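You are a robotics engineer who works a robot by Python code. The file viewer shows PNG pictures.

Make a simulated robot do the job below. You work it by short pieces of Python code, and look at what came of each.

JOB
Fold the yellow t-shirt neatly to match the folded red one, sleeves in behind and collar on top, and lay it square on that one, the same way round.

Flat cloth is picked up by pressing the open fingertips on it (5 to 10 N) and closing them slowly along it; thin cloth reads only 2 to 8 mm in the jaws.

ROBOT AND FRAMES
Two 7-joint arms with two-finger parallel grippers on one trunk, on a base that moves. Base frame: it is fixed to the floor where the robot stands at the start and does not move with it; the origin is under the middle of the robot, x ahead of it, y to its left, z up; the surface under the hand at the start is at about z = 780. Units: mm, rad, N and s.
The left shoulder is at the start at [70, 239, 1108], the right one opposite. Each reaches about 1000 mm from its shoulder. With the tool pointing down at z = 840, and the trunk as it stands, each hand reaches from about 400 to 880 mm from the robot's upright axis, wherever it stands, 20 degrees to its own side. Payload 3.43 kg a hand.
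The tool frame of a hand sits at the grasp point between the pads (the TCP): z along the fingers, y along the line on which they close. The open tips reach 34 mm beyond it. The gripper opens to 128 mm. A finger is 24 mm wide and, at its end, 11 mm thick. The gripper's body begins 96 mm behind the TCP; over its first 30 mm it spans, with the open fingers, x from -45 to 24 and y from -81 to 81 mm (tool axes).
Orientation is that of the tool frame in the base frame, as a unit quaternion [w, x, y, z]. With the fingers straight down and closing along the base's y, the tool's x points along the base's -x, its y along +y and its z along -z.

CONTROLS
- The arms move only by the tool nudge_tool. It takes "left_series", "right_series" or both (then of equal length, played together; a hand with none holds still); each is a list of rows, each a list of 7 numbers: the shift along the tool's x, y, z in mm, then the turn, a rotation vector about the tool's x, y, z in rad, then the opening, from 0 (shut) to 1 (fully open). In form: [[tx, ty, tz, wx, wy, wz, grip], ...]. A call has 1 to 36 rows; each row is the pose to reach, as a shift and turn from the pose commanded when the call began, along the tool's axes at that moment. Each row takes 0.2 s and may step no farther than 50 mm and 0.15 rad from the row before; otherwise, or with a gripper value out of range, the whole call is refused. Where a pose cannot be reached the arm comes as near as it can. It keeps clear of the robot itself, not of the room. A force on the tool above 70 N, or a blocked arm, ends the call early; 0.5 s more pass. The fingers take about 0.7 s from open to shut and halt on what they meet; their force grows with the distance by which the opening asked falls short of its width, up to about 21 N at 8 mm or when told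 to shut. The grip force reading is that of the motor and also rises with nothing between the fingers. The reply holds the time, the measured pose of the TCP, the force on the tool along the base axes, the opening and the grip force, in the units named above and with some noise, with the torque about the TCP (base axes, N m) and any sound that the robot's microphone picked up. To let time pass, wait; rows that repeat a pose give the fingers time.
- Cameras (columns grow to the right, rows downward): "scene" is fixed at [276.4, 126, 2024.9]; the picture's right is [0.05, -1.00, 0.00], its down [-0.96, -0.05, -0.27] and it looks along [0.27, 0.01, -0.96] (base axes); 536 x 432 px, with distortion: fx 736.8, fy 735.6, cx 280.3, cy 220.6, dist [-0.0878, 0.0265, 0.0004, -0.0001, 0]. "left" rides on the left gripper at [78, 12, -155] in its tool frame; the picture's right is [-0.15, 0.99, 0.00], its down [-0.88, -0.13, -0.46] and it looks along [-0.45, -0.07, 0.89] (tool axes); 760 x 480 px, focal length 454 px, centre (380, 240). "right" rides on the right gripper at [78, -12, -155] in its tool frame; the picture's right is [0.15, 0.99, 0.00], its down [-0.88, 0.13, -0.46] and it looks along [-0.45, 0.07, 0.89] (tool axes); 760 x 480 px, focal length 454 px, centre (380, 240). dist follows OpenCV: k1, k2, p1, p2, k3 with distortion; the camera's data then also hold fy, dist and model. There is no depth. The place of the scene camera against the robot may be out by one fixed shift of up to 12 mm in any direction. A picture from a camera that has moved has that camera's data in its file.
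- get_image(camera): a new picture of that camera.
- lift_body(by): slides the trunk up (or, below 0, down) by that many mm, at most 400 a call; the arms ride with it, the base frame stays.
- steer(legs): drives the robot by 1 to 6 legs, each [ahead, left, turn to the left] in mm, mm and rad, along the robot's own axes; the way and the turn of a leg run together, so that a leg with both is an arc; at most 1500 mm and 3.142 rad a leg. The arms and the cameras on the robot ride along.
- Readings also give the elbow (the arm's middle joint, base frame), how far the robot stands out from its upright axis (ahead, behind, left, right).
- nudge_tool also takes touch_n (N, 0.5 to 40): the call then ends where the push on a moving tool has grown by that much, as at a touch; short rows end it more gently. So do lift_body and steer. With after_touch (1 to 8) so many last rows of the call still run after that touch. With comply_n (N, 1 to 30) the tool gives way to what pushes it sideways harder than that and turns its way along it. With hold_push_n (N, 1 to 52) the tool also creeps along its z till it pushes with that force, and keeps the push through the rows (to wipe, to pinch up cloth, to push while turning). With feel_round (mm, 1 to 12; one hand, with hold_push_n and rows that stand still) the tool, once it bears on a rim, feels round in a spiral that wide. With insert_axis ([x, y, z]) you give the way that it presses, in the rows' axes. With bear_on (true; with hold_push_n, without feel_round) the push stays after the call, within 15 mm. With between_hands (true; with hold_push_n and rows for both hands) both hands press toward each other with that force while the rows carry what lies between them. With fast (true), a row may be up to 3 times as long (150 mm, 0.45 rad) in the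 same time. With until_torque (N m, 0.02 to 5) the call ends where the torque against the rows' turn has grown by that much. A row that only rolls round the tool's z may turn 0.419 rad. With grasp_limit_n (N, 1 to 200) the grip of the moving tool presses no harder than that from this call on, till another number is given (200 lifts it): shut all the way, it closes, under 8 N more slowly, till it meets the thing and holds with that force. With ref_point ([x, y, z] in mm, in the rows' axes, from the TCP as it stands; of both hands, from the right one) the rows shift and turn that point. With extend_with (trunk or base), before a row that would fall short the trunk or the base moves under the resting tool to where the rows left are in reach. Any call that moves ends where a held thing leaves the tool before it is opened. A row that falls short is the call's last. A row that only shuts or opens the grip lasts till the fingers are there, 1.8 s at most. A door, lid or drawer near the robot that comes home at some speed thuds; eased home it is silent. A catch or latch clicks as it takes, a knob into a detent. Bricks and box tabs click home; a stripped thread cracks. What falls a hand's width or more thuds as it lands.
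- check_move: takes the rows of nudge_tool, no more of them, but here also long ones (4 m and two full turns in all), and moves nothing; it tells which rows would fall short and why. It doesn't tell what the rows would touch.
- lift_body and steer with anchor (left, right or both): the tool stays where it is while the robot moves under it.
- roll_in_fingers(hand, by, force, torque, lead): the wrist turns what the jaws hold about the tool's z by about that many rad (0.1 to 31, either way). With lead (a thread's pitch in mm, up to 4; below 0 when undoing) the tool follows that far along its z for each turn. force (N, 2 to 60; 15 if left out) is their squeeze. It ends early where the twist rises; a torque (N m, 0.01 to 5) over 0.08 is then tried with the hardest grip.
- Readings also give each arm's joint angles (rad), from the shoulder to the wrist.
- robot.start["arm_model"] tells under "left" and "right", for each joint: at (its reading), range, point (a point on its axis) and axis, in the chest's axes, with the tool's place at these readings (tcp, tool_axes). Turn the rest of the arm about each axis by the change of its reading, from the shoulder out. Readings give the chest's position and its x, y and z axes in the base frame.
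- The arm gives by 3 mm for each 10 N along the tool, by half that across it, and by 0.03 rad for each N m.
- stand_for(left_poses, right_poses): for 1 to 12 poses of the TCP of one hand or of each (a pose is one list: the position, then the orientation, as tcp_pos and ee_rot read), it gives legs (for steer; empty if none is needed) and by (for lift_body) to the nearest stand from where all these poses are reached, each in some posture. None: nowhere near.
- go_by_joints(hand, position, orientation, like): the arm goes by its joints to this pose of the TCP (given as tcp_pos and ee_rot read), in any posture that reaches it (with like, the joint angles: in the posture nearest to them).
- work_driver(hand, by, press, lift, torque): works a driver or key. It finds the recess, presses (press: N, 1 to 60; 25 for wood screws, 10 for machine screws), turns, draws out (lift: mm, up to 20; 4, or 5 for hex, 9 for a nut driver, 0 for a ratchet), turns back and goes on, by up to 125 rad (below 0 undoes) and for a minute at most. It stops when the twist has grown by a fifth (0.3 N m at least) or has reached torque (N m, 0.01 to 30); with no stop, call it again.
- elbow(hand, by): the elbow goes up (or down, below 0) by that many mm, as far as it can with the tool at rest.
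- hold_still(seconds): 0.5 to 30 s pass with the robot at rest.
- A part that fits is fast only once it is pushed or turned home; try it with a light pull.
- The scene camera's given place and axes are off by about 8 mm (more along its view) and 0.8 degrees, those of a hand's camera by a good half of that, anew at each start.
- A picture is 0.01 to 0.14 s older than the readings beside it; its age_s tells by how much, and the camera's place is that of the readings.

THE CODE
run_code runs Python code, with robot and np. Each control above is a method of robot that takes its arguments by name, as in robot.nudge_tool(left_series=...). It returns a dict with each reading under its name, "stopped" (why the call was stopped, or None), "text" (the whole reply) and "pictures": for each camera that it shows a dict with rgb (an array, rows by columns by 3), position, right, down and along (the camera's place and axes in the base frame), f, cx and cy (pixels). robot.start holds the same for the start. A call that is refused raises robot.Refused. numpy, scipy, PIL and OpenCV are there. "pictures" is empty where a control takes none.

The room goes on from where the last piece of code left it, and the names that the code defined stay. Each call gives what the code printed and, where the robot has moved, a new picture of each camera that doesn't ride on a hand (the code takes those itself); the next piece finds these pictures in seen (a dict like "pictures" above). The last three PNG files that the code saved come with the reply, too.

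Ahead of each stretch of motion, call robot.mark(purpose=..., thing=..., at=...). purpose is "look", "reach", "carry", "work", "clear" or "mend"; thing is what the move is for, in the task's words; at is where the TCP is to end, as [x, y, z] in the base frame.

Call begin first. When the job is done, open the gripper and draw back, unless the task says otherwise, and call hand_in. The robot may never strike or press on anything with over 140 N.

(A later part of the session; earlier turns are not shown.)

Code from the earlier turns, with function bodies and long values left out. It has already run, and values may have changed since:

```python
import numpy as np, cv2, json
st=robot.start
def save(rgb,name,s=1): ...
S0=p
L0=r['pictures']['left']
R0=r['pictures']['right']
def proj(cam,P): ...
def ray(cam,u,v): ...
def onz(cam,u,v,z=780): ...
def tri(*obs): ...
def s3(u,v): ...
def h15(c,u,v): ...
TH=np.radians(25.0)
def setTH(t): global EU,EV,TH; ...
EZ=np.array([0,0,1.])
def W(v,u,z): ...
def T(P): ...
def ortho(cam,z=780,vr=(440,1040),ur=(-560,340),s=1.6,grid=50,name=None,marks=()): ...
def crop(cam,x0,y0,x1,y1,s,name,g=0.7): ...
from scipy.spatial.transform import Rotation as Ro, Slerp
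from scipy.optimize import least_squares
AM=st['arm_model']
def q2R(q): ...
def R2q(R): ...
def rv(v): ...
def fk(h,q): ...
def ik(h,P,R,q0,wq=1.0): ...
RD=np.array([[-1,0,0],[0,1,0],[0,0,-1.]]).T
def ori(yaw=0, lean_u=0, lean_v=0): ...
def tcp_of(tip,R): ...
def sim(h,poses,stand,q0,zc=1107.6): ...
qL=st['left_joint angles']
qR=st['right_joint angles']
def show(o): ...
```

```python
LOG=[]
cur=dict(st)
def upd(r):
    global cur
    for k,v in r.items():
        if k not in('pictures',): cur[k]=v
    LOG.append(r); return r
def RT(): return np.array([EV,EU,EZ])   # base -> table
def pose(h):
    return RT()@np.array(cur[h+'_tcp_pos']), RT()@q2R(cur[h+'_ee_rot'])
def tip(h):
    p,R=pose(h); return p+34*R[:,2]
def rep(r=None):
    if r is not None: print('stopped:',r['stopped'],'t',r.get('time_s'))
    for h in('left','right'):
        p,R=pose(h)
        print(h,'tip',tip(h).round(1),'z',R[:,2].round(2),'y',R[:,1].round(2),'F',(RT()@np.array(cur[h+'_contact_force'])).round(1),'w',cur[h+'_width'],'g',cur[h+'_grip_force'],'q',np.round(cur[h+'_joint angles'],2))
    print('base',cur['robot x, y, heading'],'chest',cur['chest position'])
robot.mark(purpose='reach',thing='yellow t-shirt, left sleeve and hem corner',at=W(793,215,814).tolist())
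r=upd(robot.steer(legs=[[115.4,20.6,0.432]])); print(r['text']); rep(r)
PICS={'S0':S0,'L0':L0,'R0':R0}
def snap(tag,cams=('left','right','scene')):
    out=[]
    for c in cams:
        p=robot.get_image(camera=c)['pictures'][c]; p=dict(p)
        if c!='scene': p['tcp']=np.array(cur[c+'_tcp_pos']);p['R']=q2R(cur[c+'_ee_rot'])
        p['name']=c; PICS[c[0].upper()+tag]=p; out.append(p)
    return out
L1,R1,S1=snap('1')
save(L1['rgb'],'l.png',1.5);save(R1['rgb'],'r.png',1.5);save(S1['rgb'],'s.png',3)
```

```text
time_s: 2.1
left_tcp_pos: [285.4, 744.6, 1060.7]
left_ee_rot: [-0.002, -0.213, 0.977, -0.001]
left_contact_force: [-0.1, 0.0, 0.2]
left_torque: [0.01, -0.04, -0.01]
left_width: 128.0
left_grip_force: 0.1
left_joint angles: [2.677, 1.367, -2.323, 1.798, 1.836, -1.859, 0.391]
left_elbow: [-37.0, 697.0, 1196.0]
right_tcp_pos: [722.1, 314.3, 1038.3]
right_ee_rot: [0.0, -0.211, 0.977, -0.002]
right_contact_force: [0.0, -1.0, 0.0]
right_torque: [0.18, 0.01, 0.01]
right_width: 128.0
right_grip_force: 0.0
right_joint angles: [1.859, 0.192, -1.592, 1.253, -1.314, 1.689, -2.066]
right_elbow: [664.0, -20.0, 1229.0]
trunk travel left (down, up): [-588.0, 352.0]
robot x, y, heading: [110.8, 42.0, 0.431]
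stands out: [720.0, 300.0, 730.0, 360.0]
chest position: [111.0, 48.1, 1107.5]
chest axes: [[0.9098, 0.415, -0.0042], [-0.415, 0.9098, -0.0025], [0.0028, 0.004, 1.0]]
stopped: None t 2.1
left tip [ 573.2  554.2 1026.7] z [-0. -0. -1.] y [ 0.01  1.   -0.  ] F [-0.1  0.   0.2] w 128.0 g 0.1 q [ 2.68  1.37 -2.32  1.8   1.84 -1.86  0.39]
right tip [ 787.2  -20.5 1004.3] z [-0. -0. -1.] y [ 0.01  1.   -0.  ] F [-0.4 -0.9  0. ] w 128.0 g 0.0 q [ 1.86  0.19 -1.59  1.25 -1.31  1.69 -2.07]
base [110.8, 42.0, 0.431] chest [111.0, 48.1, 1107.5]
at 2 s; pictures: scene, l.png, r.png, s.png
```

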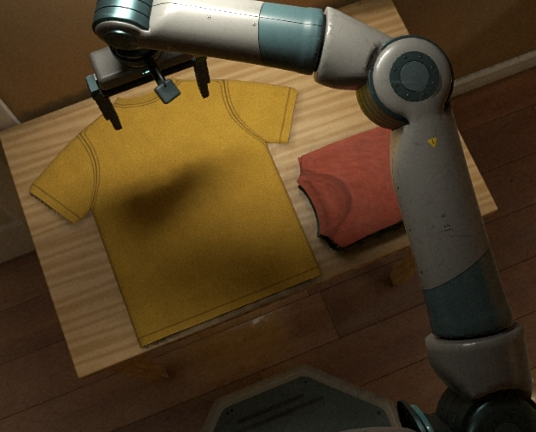

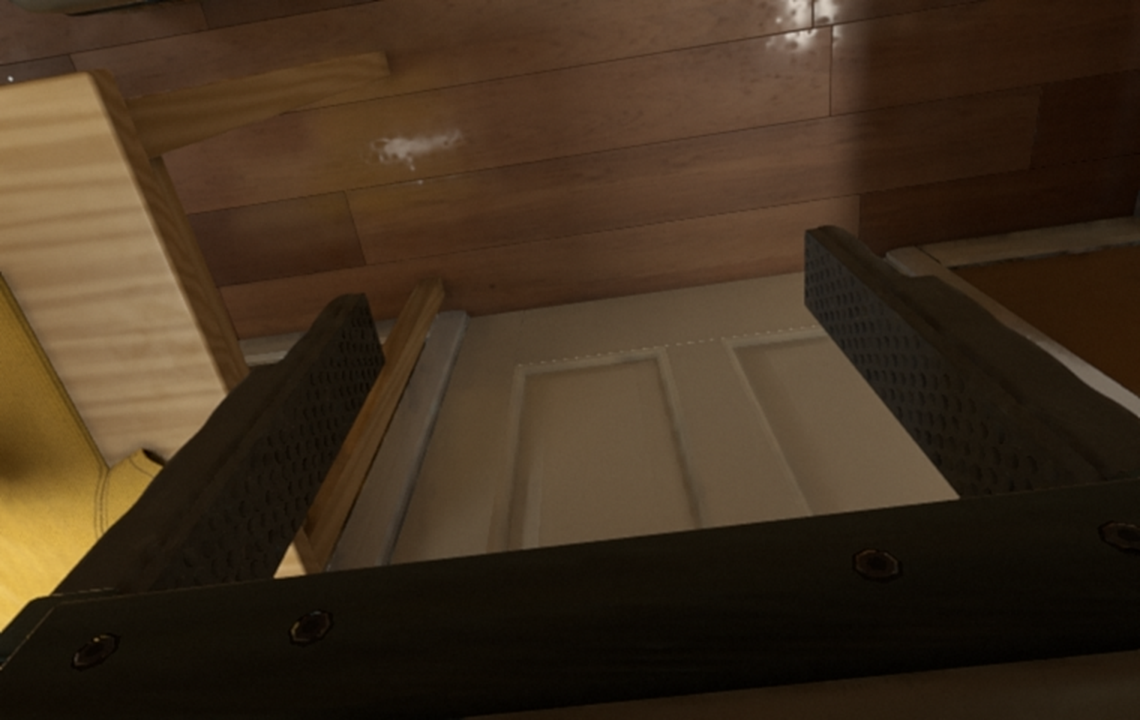

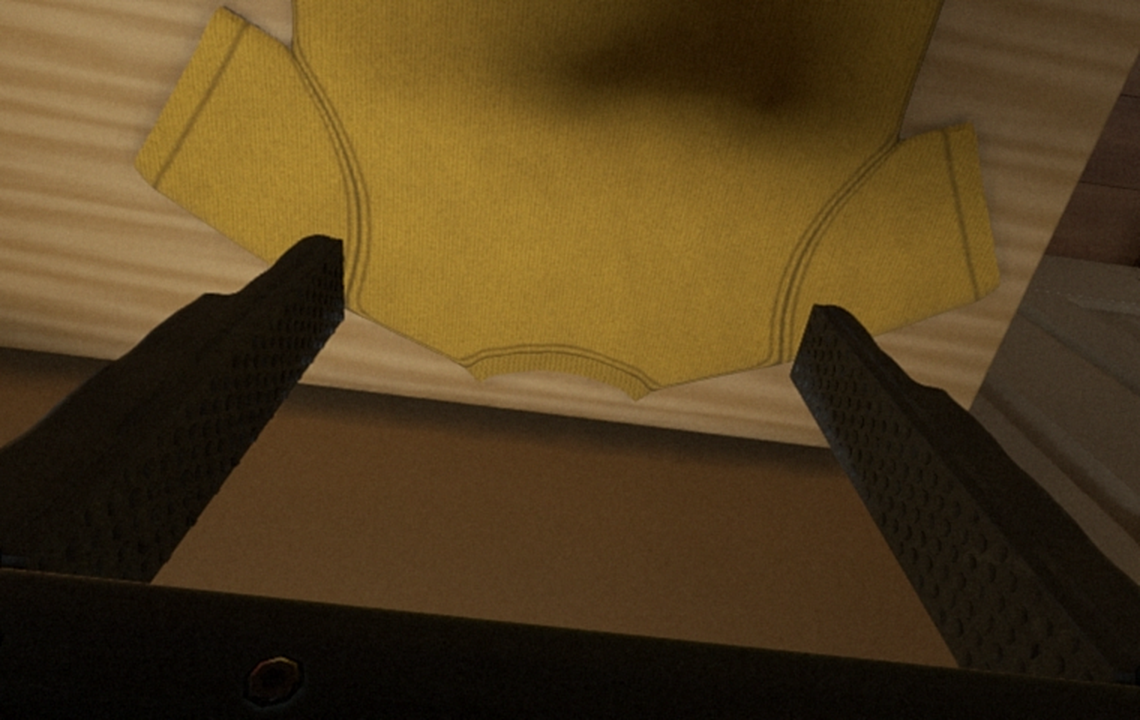

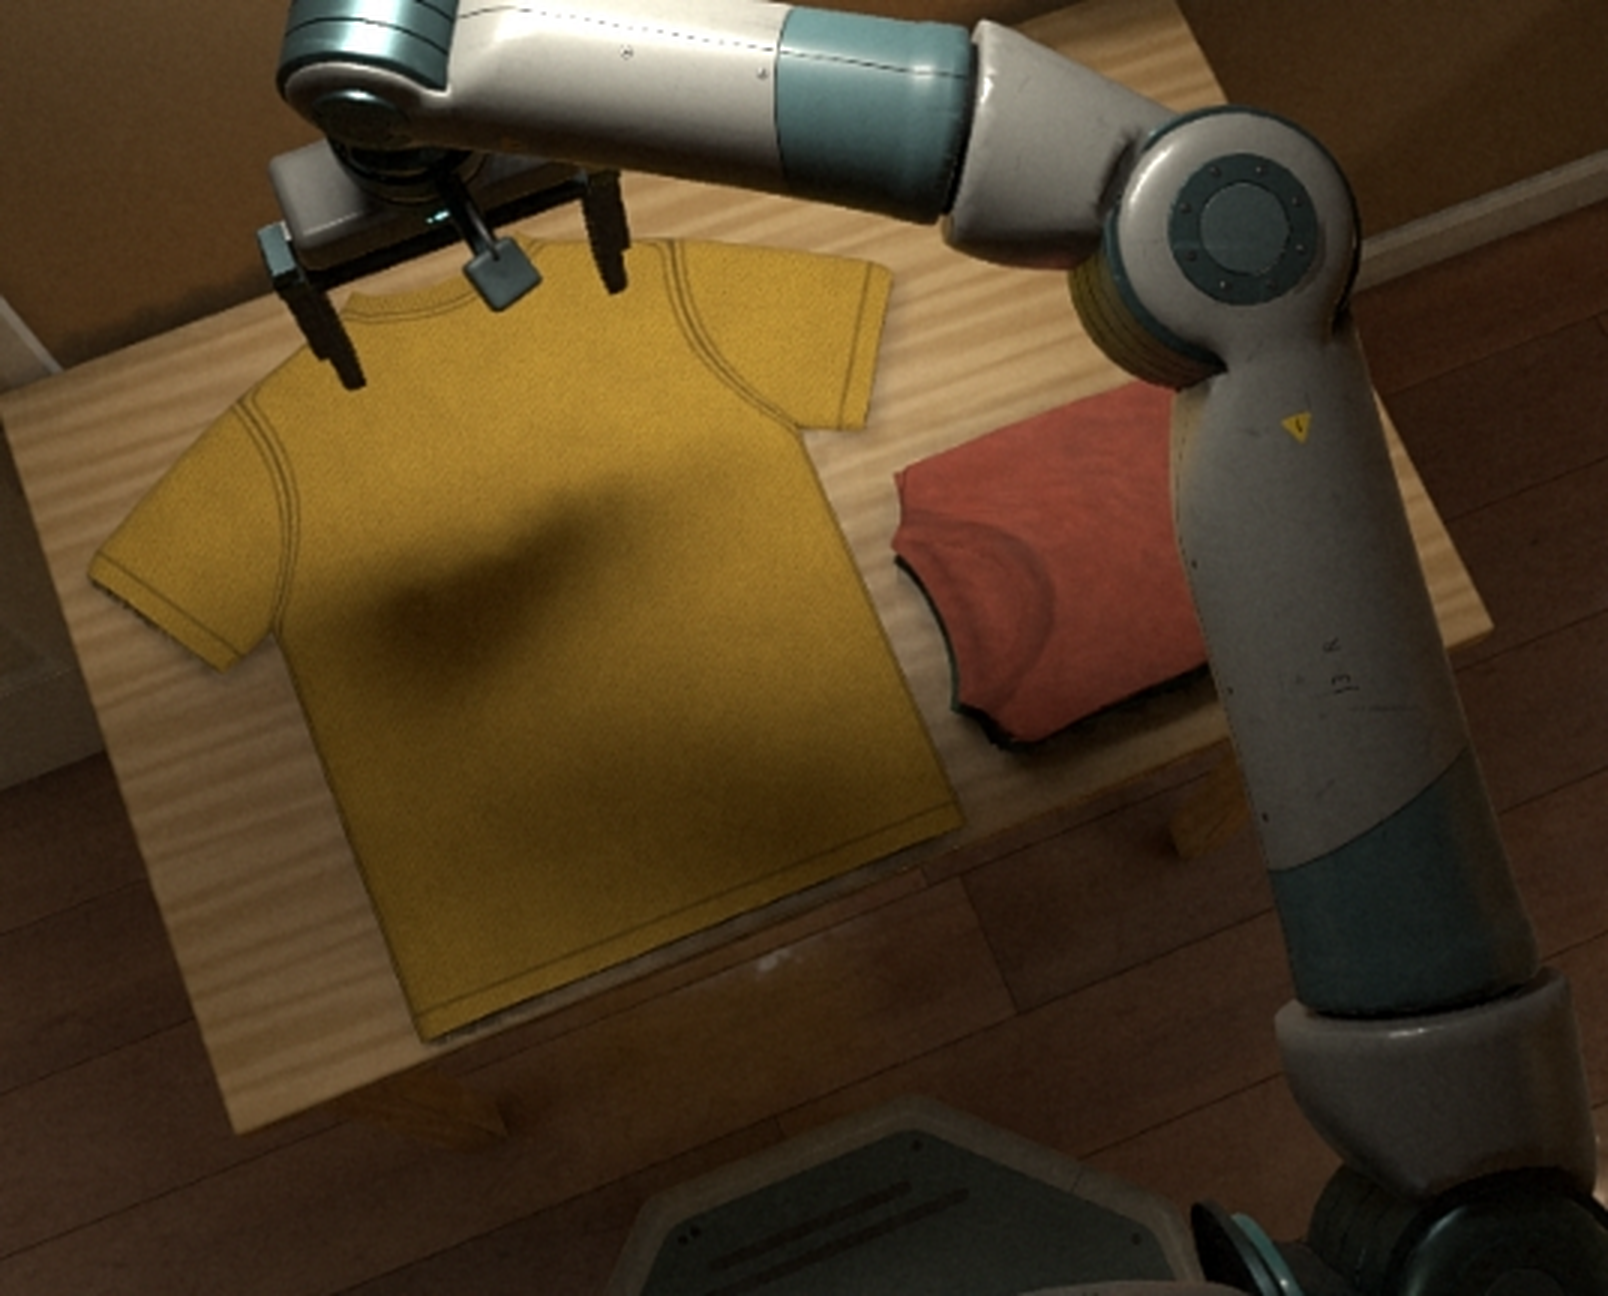

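```python
GR={'left':1.0,'right':1.0}
CMD={}
def rows_of(h,seq,base=None):
    p0,R0_=base if base is not None else pose(h); rows=[]
    for tp,R,g in seq:
        d=R0_.T@(tcp_of(tp,R)-p0); w=Ro.from_matrix(R0_.T@R).as_rotvec()
        rows.append([float(x) for x in np.r_[d,w,np.clip(g,0,1)]])
    return rows
def ease(t): return t*t*(3-2*t)*0.6+0.4*t
def line(a,b,n,e=ease):
    sl=Slerp([0,1],Ro.from_matrix([a[1],b[1]])); out=[]
    for i in range(1,n+1):
        t=float(np.clip(e(i/n),0,1)); out.append((np.asarray(a[0],float)*(1-t)+np.asarray(b[0],float)*t,sl(t).as_matrix(),a[2]*(1-t)+b[2]*t))
    return out
def bez(a,ctrl,b,n,e=ease,rs=(0,1),gs=(0,1)):
    sl=Slerp([0,1],Ro.from_matrix([a[1],b[1]])); out=[]
    P=[np.asarray(a[0],float)]+[np.asarray(c,float) for c in ctrl]+[np.asarray(b[0],float)]
    def B(t):
        Q=P
        while len(Q)>1: Q=[Q[i]*(1-t)+Q[i+1]*t for i in range(len(Q)-1)]
        return Q[0]
    ts=np.linspace(0,1,200); pts=np.array([B(t) for t in ts]); s=np.r_[0,np.cumsum(np.linalg.norm(np.diff(pts,axis=0),axis=1))]; s/=max(s[-1],1e-9)
    for i in range(1,n+1):
        t=float(np.clip(e(i/n),0,1)); tr=float(np.clip((t-rs[0])/(rs[1]-rs[0]),0,1)); tg=float(np.clip((t-gs[0])/(gs[1]-gs[0]),0,1))
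        out.append((B(np.interp(t,s,ts)),sl(tr).as_matrix(),a[2]*(1-tg)+b[2]*tg))
    return out
def now(h): return (tip(h),pose(h)[1],GR[h])
def mk(L,R,base=None):
    kw={}
    for h,s in(('left',L),('right',R)):
        if s is not None: kw[h+'_series']=rows_of(h,s,(base or {}).get(h))
    return kw
def steps(kw):
    for k,rows in kw.items():
        a=np.array([[0]*7]+rows); 
        print(k,len(rows),'max step',np.linalg.norm(np.diff(a[:,:3],axis=0),axis=1).max().round(1),max((Ro.from_rotvec(a[i,3:6]).inv()*Ro.from_rotvec(a[i+1,3:6])).magnitude() for i in range(len(rows))).round(3))
def check(L=None,R=None):
    kw=mk(L,R); steps(kw); c=robot.check_move(**kw); print('CHECK:',c['text']); return c
def go(L=None,R=None,base=None,**o):
    kw=mk(L,R,base); r=upd(robot.nudge_tool(**kw,**o))
    for h,s in(('left',L),('right',R)):
        if s is not None: GR[h]=s[-1][2]; CMD[h]=s[-1]
    rep(r)
    extra=[l for l in r['text'].split('\n') if not any(l.startswith(k) for k in('time_s','left_','right_','trunk','robot x','stands','chest'))]
    if extra: print(extra)
    return r
g40=42/128
Ls=line(now('left'),((790,215,850),ori(),g40),13)
Rs=line(now('right'),((505,138,850),ori(),g40),13)
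c=check(Ls,Rs)
```

```text
Traceback (most recent call last):
  File "code7", line 51, in <module>
    c=check(Ls,Rs)
  File "code7", line 39, in check
    kw=mk(L,R); steps(kw); c=robot.check_move(**kw); print('CHECK:',c['text']); return c
                ~~~~~^^^^
  File "code7", line 37, in steps
    print(k,len(rows),'max step',np.linalg.norm(np.diff(a[:,:3],axis=0),axis=1).max().round(1),max((Ro.from_rotvec(a[i,3:6]).inv()*Ro.from_rotvec(a[i+1,3:6])).magnitude() for i in range(len(rows))).round(3))
                                                                                               ^^^^^^^^^^^^^^^^^^^^^^^^^^^^^^^^^^^^^^^^^^^^^^^^^^^^^^^^^^^^^^^^^^^^^^^^^^^^^^^^^^^^^^^^^^^^^^^^^^^^^^^^^^^^
AttributeError: 'float' object has no attribute 'round'
at 2 s; pictures: none, as the robot has not moved
```

```python
def steps(kw):
    for k,rows in kw.items():
        a=np.array([[0]*7]+rows)
        print(k,len(rows),'max step',np.linalg.norm(np.diff(a[:,:3],axis=0),axis=1).max().round(1),round(max((Ro.from_rotvec(a[i,3:6]).inv()*Ro.from_rotvec(a[i+1,3:6])).magnitude() for i in range(len(rows))),3))
c=check(Ls,Rs); print({k:v for k,v in c.items() if k!='text'})
```

```text
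left_series 13 max step 43.9 0.001
right_series 13 max step 35.8 0.001
CHECK: every row is in reach
{'stopped': None, 'every row is in reach': '', 'pictures': {}}
at 2 s; pictures: scene
```

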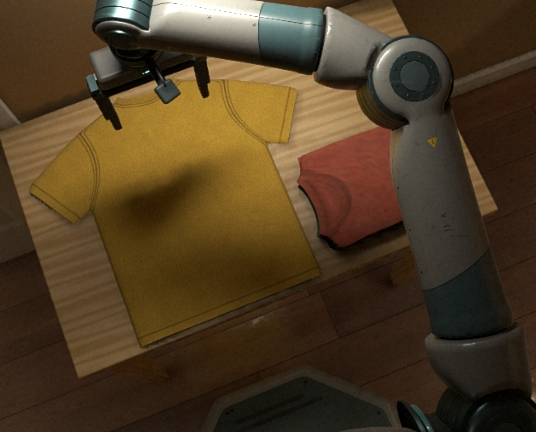

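```python
r=go(Ls,Rs)
L2,R2,S2=snap('2')
save(L2['rgb'],'l.png',1.5);save(R2['rgb'],'r.png',1.5);save(S2['rgb'],'s.png',3)
```

```text
stopped: None t 6.0
left tip [789.  213.7 852.2] z [ 0. -0. -1.] y [ 0.01  1.   -0.  ] F [-0.5  0.8  0.1] w 42.2 g 0.1 q [ 1.91  0.58 -2.08  1.55  1.87 -1.27  0.86]
right tip [503.5 137.1 851.4] z [-0.  0. -1.] y [0. 1. 0.] F [ 0.3 -0.  -0.3] w 42.2 g 0.1 q [ 1.74 -0.08 -1.67  1.93 -1.46  1.4  -1.15]
base [111.0, 42.0, 0.431] chest [111.9, 47.2, 1107.5]
["left joints allow a turn about the tool's z of: [3.84, -2.269]", "right joints allow a turn about the tool's z of: [4.363, -1.745]"]
at 6 s; pictures: scene, l.png, r.png, s.png
```

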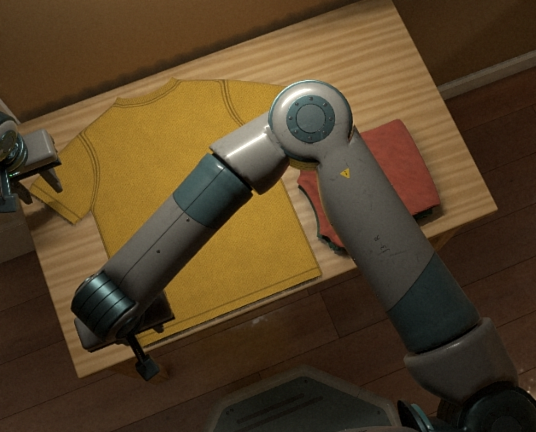

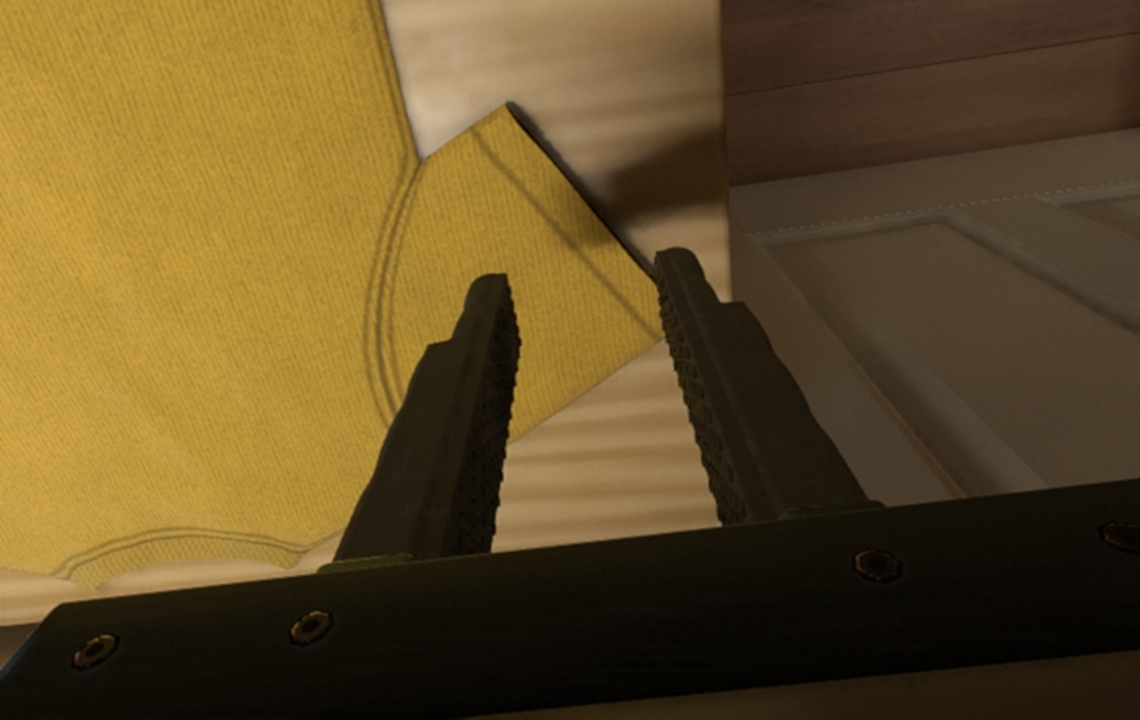

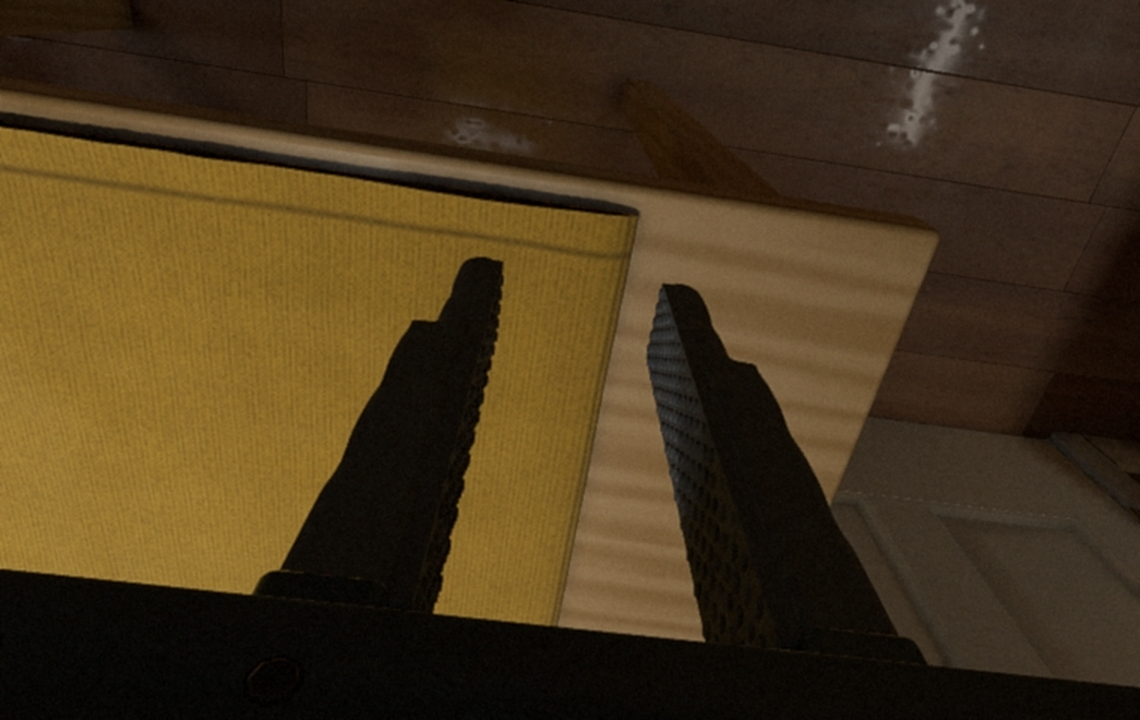

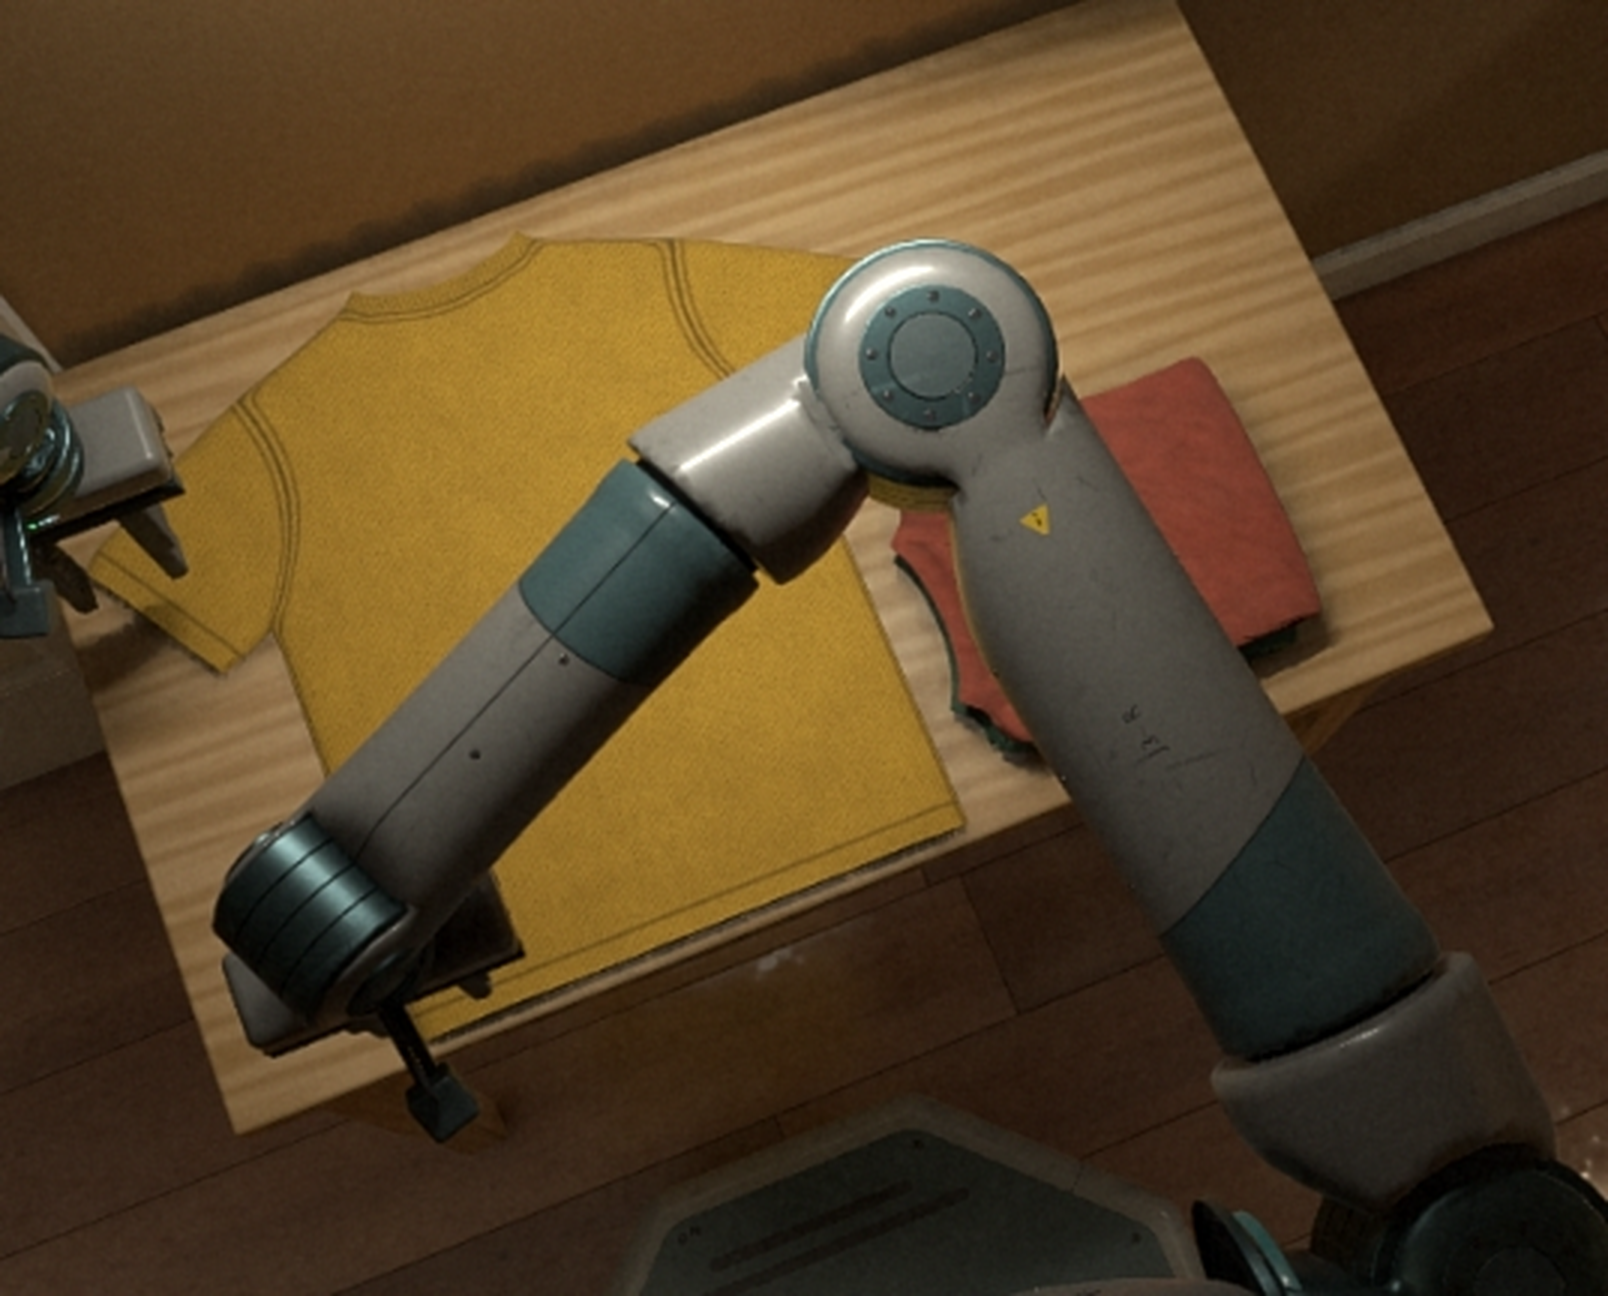

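```python
for k,h,src in(('L0','left',st),('R0','right',st)):
    PICS[k]=dict(PICS[k]); PICS[k]['tcp']=np.array(src[h+'_tcp_pos']);PICS[k]['R']=q2R(src[h+'_ee_rot']);PICS[k]['name']=h
PICS['S0']=dict(PICS['S0']);PICS['S0']['name']='scene'
OBS={'S0':(3,dict(tNL=(240,1135),tNR=(1494,627),hemL=(427,1040),hemR=(965,826),pitL=(275,632),pitR=(800,430),slLo=(88,574),slLi=(224,672),slRo=(891,270),slRi=(865,430),shL=(241,398),colL=(350,293),colR=(520,232),redNR=(1321,611),redcF=(893,545),redcN=(962,702),redFR=(1203,357),redsF=(897,474))),
'L0':(1.5,dict(hemL=(206,79),pitL=(472,398),slLo=(631,413),slLi=(501,361),tFL=(735,516),redcF=(58,580))),
'R0':(1.5,dict(tNR=(116,51),slRo=(695,455),slRi=(752,324),redNR=(304,77),redFR=(433,367),redcF=(768,206),redcN=(735,8),redsF=(744,282))),
'L1':(1.5,dict(tNL=(92,72),pitL=(108,467),slLi=(142,449))),
'R1':(1.5,dict(slRi=(223,6),slRo=(135,162),pitR=(293,50),colR=(478,381),colL=(639,400),slLo=(999,277),slLi=(972,123),pitL=(899,139),shL=(779,364))),
'L2':(1.5,dict(pitL=(421,161),slLi=(507,103),colR=(97,590))),
'R2':(1.5,dict(hemL=(637,215),tNL=(938,233)))}
FING=[('L0',128,-1,1,(365,294)),('L0',128,-1,-1,(384,360)),('L0',128,1,1,(806,230)),('L0',128,1,-1,(806,305)),
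('R0',128,-1,1,(342,240)),('R0',128,-1,-1,(344,318)),('R0',128,1,1,(815,305)),('R0',128,1,-1,(791,375)),
('L2',42.2,-1,1,(507,273)),('L2',42.2,1,1,(656,251)),('R2',42.2,-1,1,(502,262)),('R2',42.2,1,1,(663,284)),('R2',42.2,1,-1,(647,356))]
CAL={'scene':np.zeros(6),'left':np.zeros(6),'right':np.zeros(6)}
def fix(c,cal=None):
    d=(cal or CAL)[c['name']]; M=np.array([c['right'],c['down'],c['along']]).T
    M=Ro.from_matrix(M).as_matrix(); M2=M@rv(d[3:]); o=dict(c)
    o['position']=np.asarray(c['position'])+M@d[:3]; o['right'],o['down'],o['along']=M2.T; return o
def px(s,p): return (np.array(p)+.5)/s-.5
def BA():
    global CAL,PT
    names=sorted({n for s,d in OBS.values() for n in d})
    P0={}
    for k,(s,d) in OBS.items():
        for n,p in d.items(): P0[n]=onz(PICS[k],*px(s,p),z=830 if n.startswith('red') else 780)
    x0=np.r_[np.zeros(18),780,12,34,0,np.concatenate([P0[n] for n in names])]
    def f(x):
        cal={'scene':x[:6],'left':x[6:12],'right':x[12:18]}; zt,hw,tz,yo=x[18:22]; P=dict(zip(names,x[22:].reshape(-1,3))); r=[]
        C={k:fix(PICS[k],cal) for k in OBS}
        for k,(s,d) in OBS.items():
            for n,p in d.items(): r+=list((proj(C[k],P[n])-px(s,p))/((.6 if k[0]=='S' else 1.2)*(2.5 if n.startswith('red') else 1)))
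        for k,w,sy,sx,p in FING:
            c=C[k]; r+=list((proj(c,c['tcp']+c['R']@np.array([sx*hw,sy*(w/2+yo),tz]))-px(1.5,p))/1.5)
        for n in names:
            if n[0]=='t': r.append((P[n][2]-zt)/.5)
            elif not n.startswith('red'): r.append((P[n][2]-zt-3)/1.5)
        r+=list(x[:3]/12)+list(x[3:6]/.012)
        for o in(6,12): r+=list(x[o:o+3]/3)+list(x[o+3:o+6]/.007)
        r+=[(zt-780)/5,(hw-12)/2,(tz-34)/1.5,yo/1.]
        return np.array(r)
    s=least_squares(f,x0,loss='soft_l1',x_scale='jac'); x=s.x
    CAL={'scene':x[:6],'left':x[6:12],'right':x[12:18]}; PT=dict(zip(names,x[22:].reshape(-1,3)))
    print('rms',np.sqrt((s.fun**2).mean()),'max',np.abs(s.fun).max(),x[18:22].round(1)); 
    for k in CAL: print(k,CAL[k][:3].round(1),np.degrees(CAL[k][3:]).round(2))
    for n in names: print(n,T(PT[n]).round(1))
BA()
ortho(fix(PICS['S0']),z=783,name='o_s.png')
ortho(fix(L2),z=783,vr=(680,960),ur=(0,320),s=3.5,grid=20,name='o_l.png')
ortho(fix(R2),z=783,vr=(440,680),ur=(-40,320),s=3.5,grid=20,name='o_r.png')
```

```text
rms 1.113935150935048 max 10.811479707987075 [779.7  11.4  33.5   1. ]
scene [-5.4  3.8 -8.6] [-0.71  0.9   0.11]
left [-4.3  2.6 -0.7] [ 0.08 -0.06  0.01]
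right [-2.4 -3.  13.4] [-0.33 -0.02  0.11]
colL [940.4  45.7 782.5]
colR [940.5 -64.3 781.7]
hemL [491.9 158.1 783.1]
hemR [ 489.9 -171.   782.7]
pitL [752.4 158.2 783.3]
pitR [ 751.9 -176.3  782.6]
redFR [ 691.7 -409.5  816.1]
redNR [ 521.8 -407.4  816.5]
redcF [ 661.4 -194.3  793. ]
redcN [ 554.  -195.1  804.1]
redsF [ 697.1 -215.5  802.7]
shL [900.2 130.8 782.8]
slLi [738.2 193.9 785.5]
slLo [826.8 250.1 783.4]
slRi [ 736.4 -212.2  782.3]
slRo [ 825.6 -268.8  783.3]
tFL [959.9 268.5 779.7]
tNL [483.5 272.7 779.4]
tNR [ 480.  -512.1  779.6]
at 6 s; pictures: o_s.png, o_l.png, o_r.png
```

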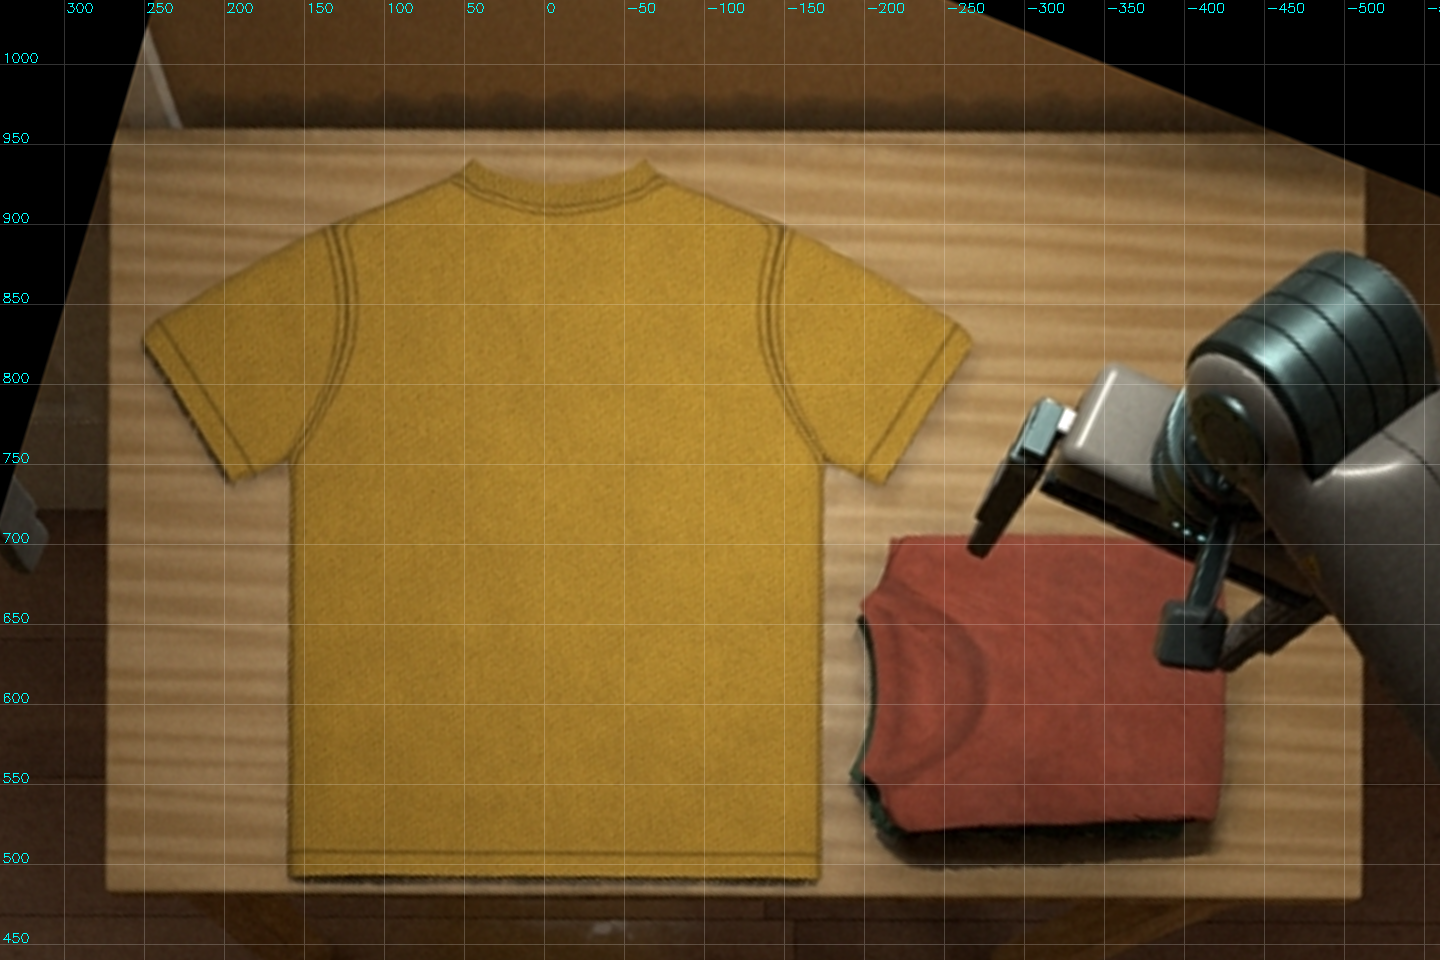

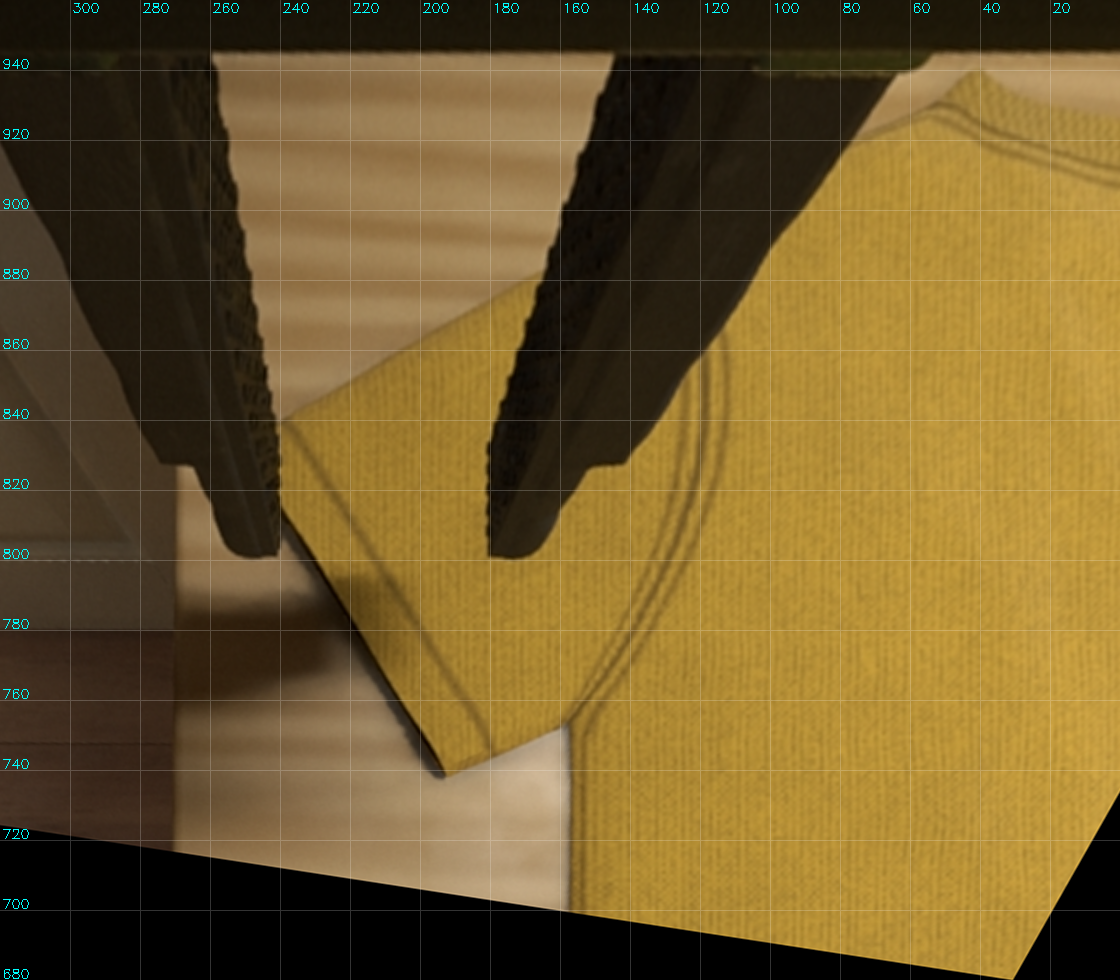

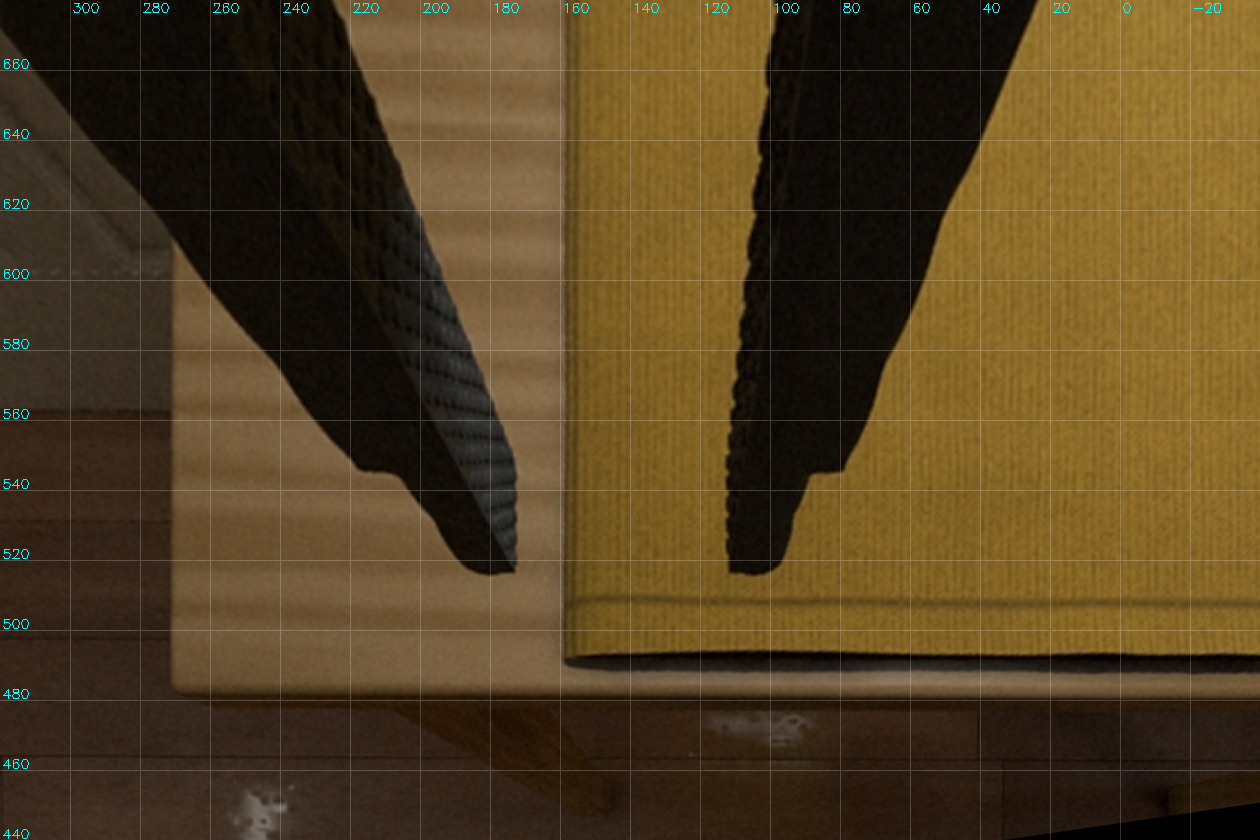

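```python
def resid():
    for k,(s,d) in OBS.items():
        c=fix(PICS[k]); print(k,{n:tuple(np.round(proj(c,PT[n])-px(s,p),1).tolist()) for n,p in d.items()})
    for k,w,sy,sx,p in FING:
        c=fix(PICS[k]); c0=PICS[k]; P=c['tcp']+c['R']@np.array([sx*11.4,sy*(w/2+1),33.5]); print(k,sy,sx,(proj(c,P)-px(1.5,p)).round(1),(proj(c0,P)-px(1.5,p)).round(1))
resid()
crop(R0,150,120,610,290,3,'c1.png',.5);crop(L0,150,120,610,290,3,'c2.png',.5)
```

```text
S0 {'tNL': (-0.1, -0.2), 'tNR': (-0.0, -0.2), 'hemL': (-0.6, 0.7), 'hemR': (0.0, -0.0), 'pitL': (-0.0, -0.7), 'pitR': (0.1, -0.5), 'slLo': (0.6, 0.6), 'slLi': (0.1, 0.3), 'slRo': (0.9, 0.7), 'slRi': (0.1, -0.1), 'shL': (-0.2, 0.0), 'colL': (0.3, -0.0), 'colR': (-0.5, -0.2), 'redNR': (0.2, -0.1), 'redcF': (-2.1, -0.4), 'redcN': (-0.1, -0.1), 'redFR': (-0.9, 0.1), 'redsF': (-0.0, -0.4)}
L0 {'hemL': (0.3, 0.7), 'pitL': (0.3, 0.3), 'slLo': (0.4, -0.6), 'slLi': (-0.6, 0.4), 'tFL': (-0.0, 0.0), 'redcF': (-4.3, -32.4)}
R0 {'tNR': (-0.0, -0.3), 'slRo': (0.1, -0.1), 'slRi': (0.6, -0.5), 'redNR': (0.3, -0.2), 'redFR': (-1.8, 0.2), 'redcF': (-1.4, 1.8), 'redcN': (-0.1, -0.2), 'redsF': (0.0, -0.8)}
L1 {'tNL': (-2.3, 0.3), 'pitL': (1.0, 0.3), 'slLi': (0.9, -0.6)}
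R1 {'slRi': (-0.4, 0.2), 'slRo': (0.3, 2.2), 'pitR': (0.6, -0.5), 'colR': (0.0, -0.3), 'colL': (0.7, 0.3), 'slLo': (-0.2, 4.2), 'slLi': (-0.4, -0.5), 'pitL': (-0.4, -0.1), 'shL': (-0.4, -0.2)}
L2 {'pitL': (-0.1, -1.6), 'slLi': (0.3, 0.5), 'colR': (-0.6, -0.0)}
R2 {'hemL': (-0.7, -0.2), 'tNL': (0.7, 0.1)}
L0 -1 1 [-0.5 -0.8] [-11.    4.3]
L0 -1 -1 [0.5 0.2] [-9.4  5.2]
L0 1 1 [0.2 0.6] [-9.7  5.9]
L0 1 -1 [-0.3 -0.4] [-9.7  4.8]
R0 -1 1 [ 0.7 -0.4] [5.7 0.4]
R0 -1 -1 [-0.3 -0.6] [ 4.3 -3.2]
R0 1 1 [-0.2 -0.1] [-16.4  -1.6]
R0 1 -1 [-0.1  0.6] [-14.6  -3.7]
L2 -1 1 [-0.5  0.1] [-10.7   5.3]
L2 1 1 [0.3 0.6] [-9.7  5.9]
R2 -1 1 [ 0.3 -0.4] [-2.1 -0.4]
R2 1 1 [-0.1 -0.2] [-9.7 -1. ]
R2 1 -1 [-0.3  0.6] [-8.8 -3.2]
at 6 s; pictures: c1.png, c2.png
```

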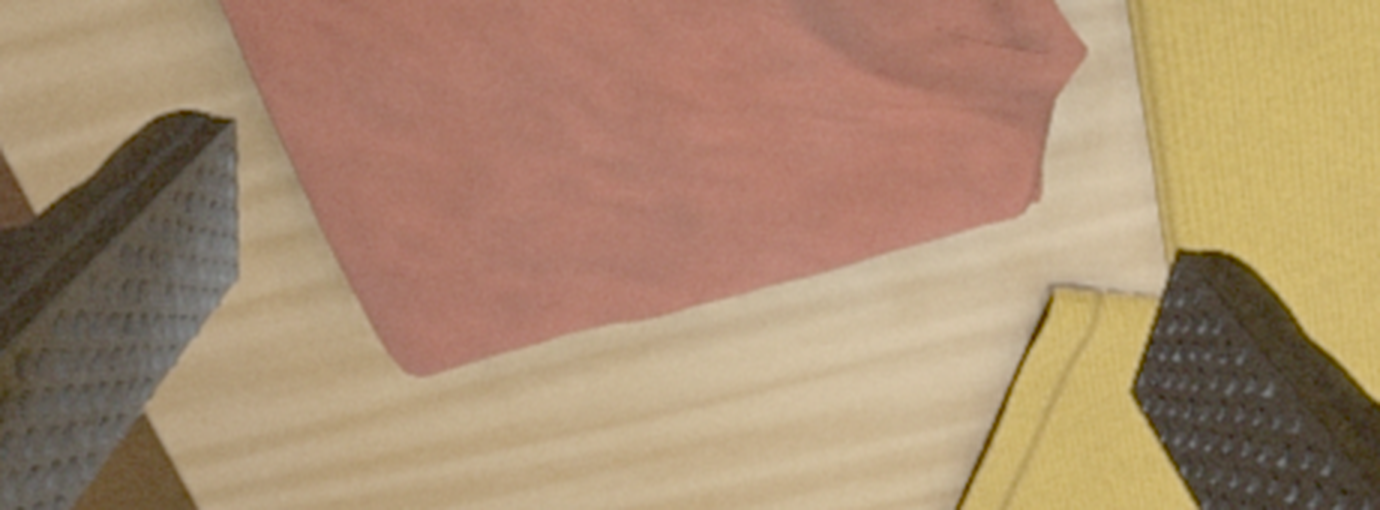

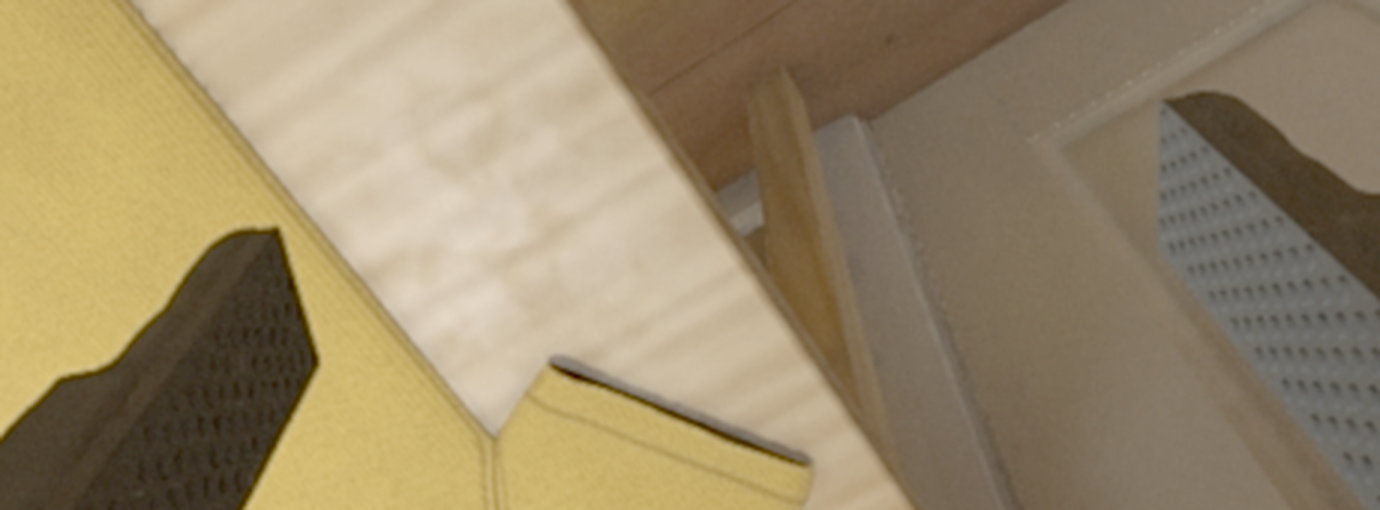

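```python
crop(L0,0,310,80,420,9,'c1.png',.7)
OBS['L0'][1]['redcF']=(29,541)
BA(); 
ortho(fix(PICS['R0']),z=822,vr=(480,740),ur=(-450,-160),s=4,grid=20,name='o_r.png')
ortho(fix(PICS['S0']),z=822,vr=(480,740),ur=(-450,-160),s=4,grid=20,name='o_s.png')
```

```text
rms 0.6949864349380641 max 4.441029518211333 [779.5  11.4  33.5   1. ]
scene [-4.   3.  -9.1] [-0.74  0.85  0.12]
left [-4.4  2.7 -0.7] [ 0.08 -0.03 -0.  ]
right [-2.3 -2.9 13.3] [-0.32 -0.05  0.11]
colL [940.5  45.5 782.3]
colR [940.7 -64.4 781.4]
hemL [491.9 158.1 782.9]
hemR [ 489.7 -171.2  782.5]
pitL [752.5 158.2 783.1]
pitR [ 751.8 -176.5  782.4]
redFR [ 691.4 -409.6  816.4]
redNR [ 521.6 -407.8  815.7]
redcF [ 654.9 -195.8  808.7]
redcN [ 553.8 -195.2  804.6]
redsF [ 696.7 -215.7  803.3]
shL [900.3 130.7 782.7]
slLi [738.3 193.9 785.3]
slLo [827.  250.2 783.2]
slRi [ 736.3 -212.4  782.2]
slRo [ 825.5 -269.   783.2]
tFL [960.1 268.7 779.5]
tNL [483.5 272.7 779.2]
tNR [ 479.7 -512.3  779.5]
at 6 s; pictures: c1.png, o_r.png, o_s.png
```

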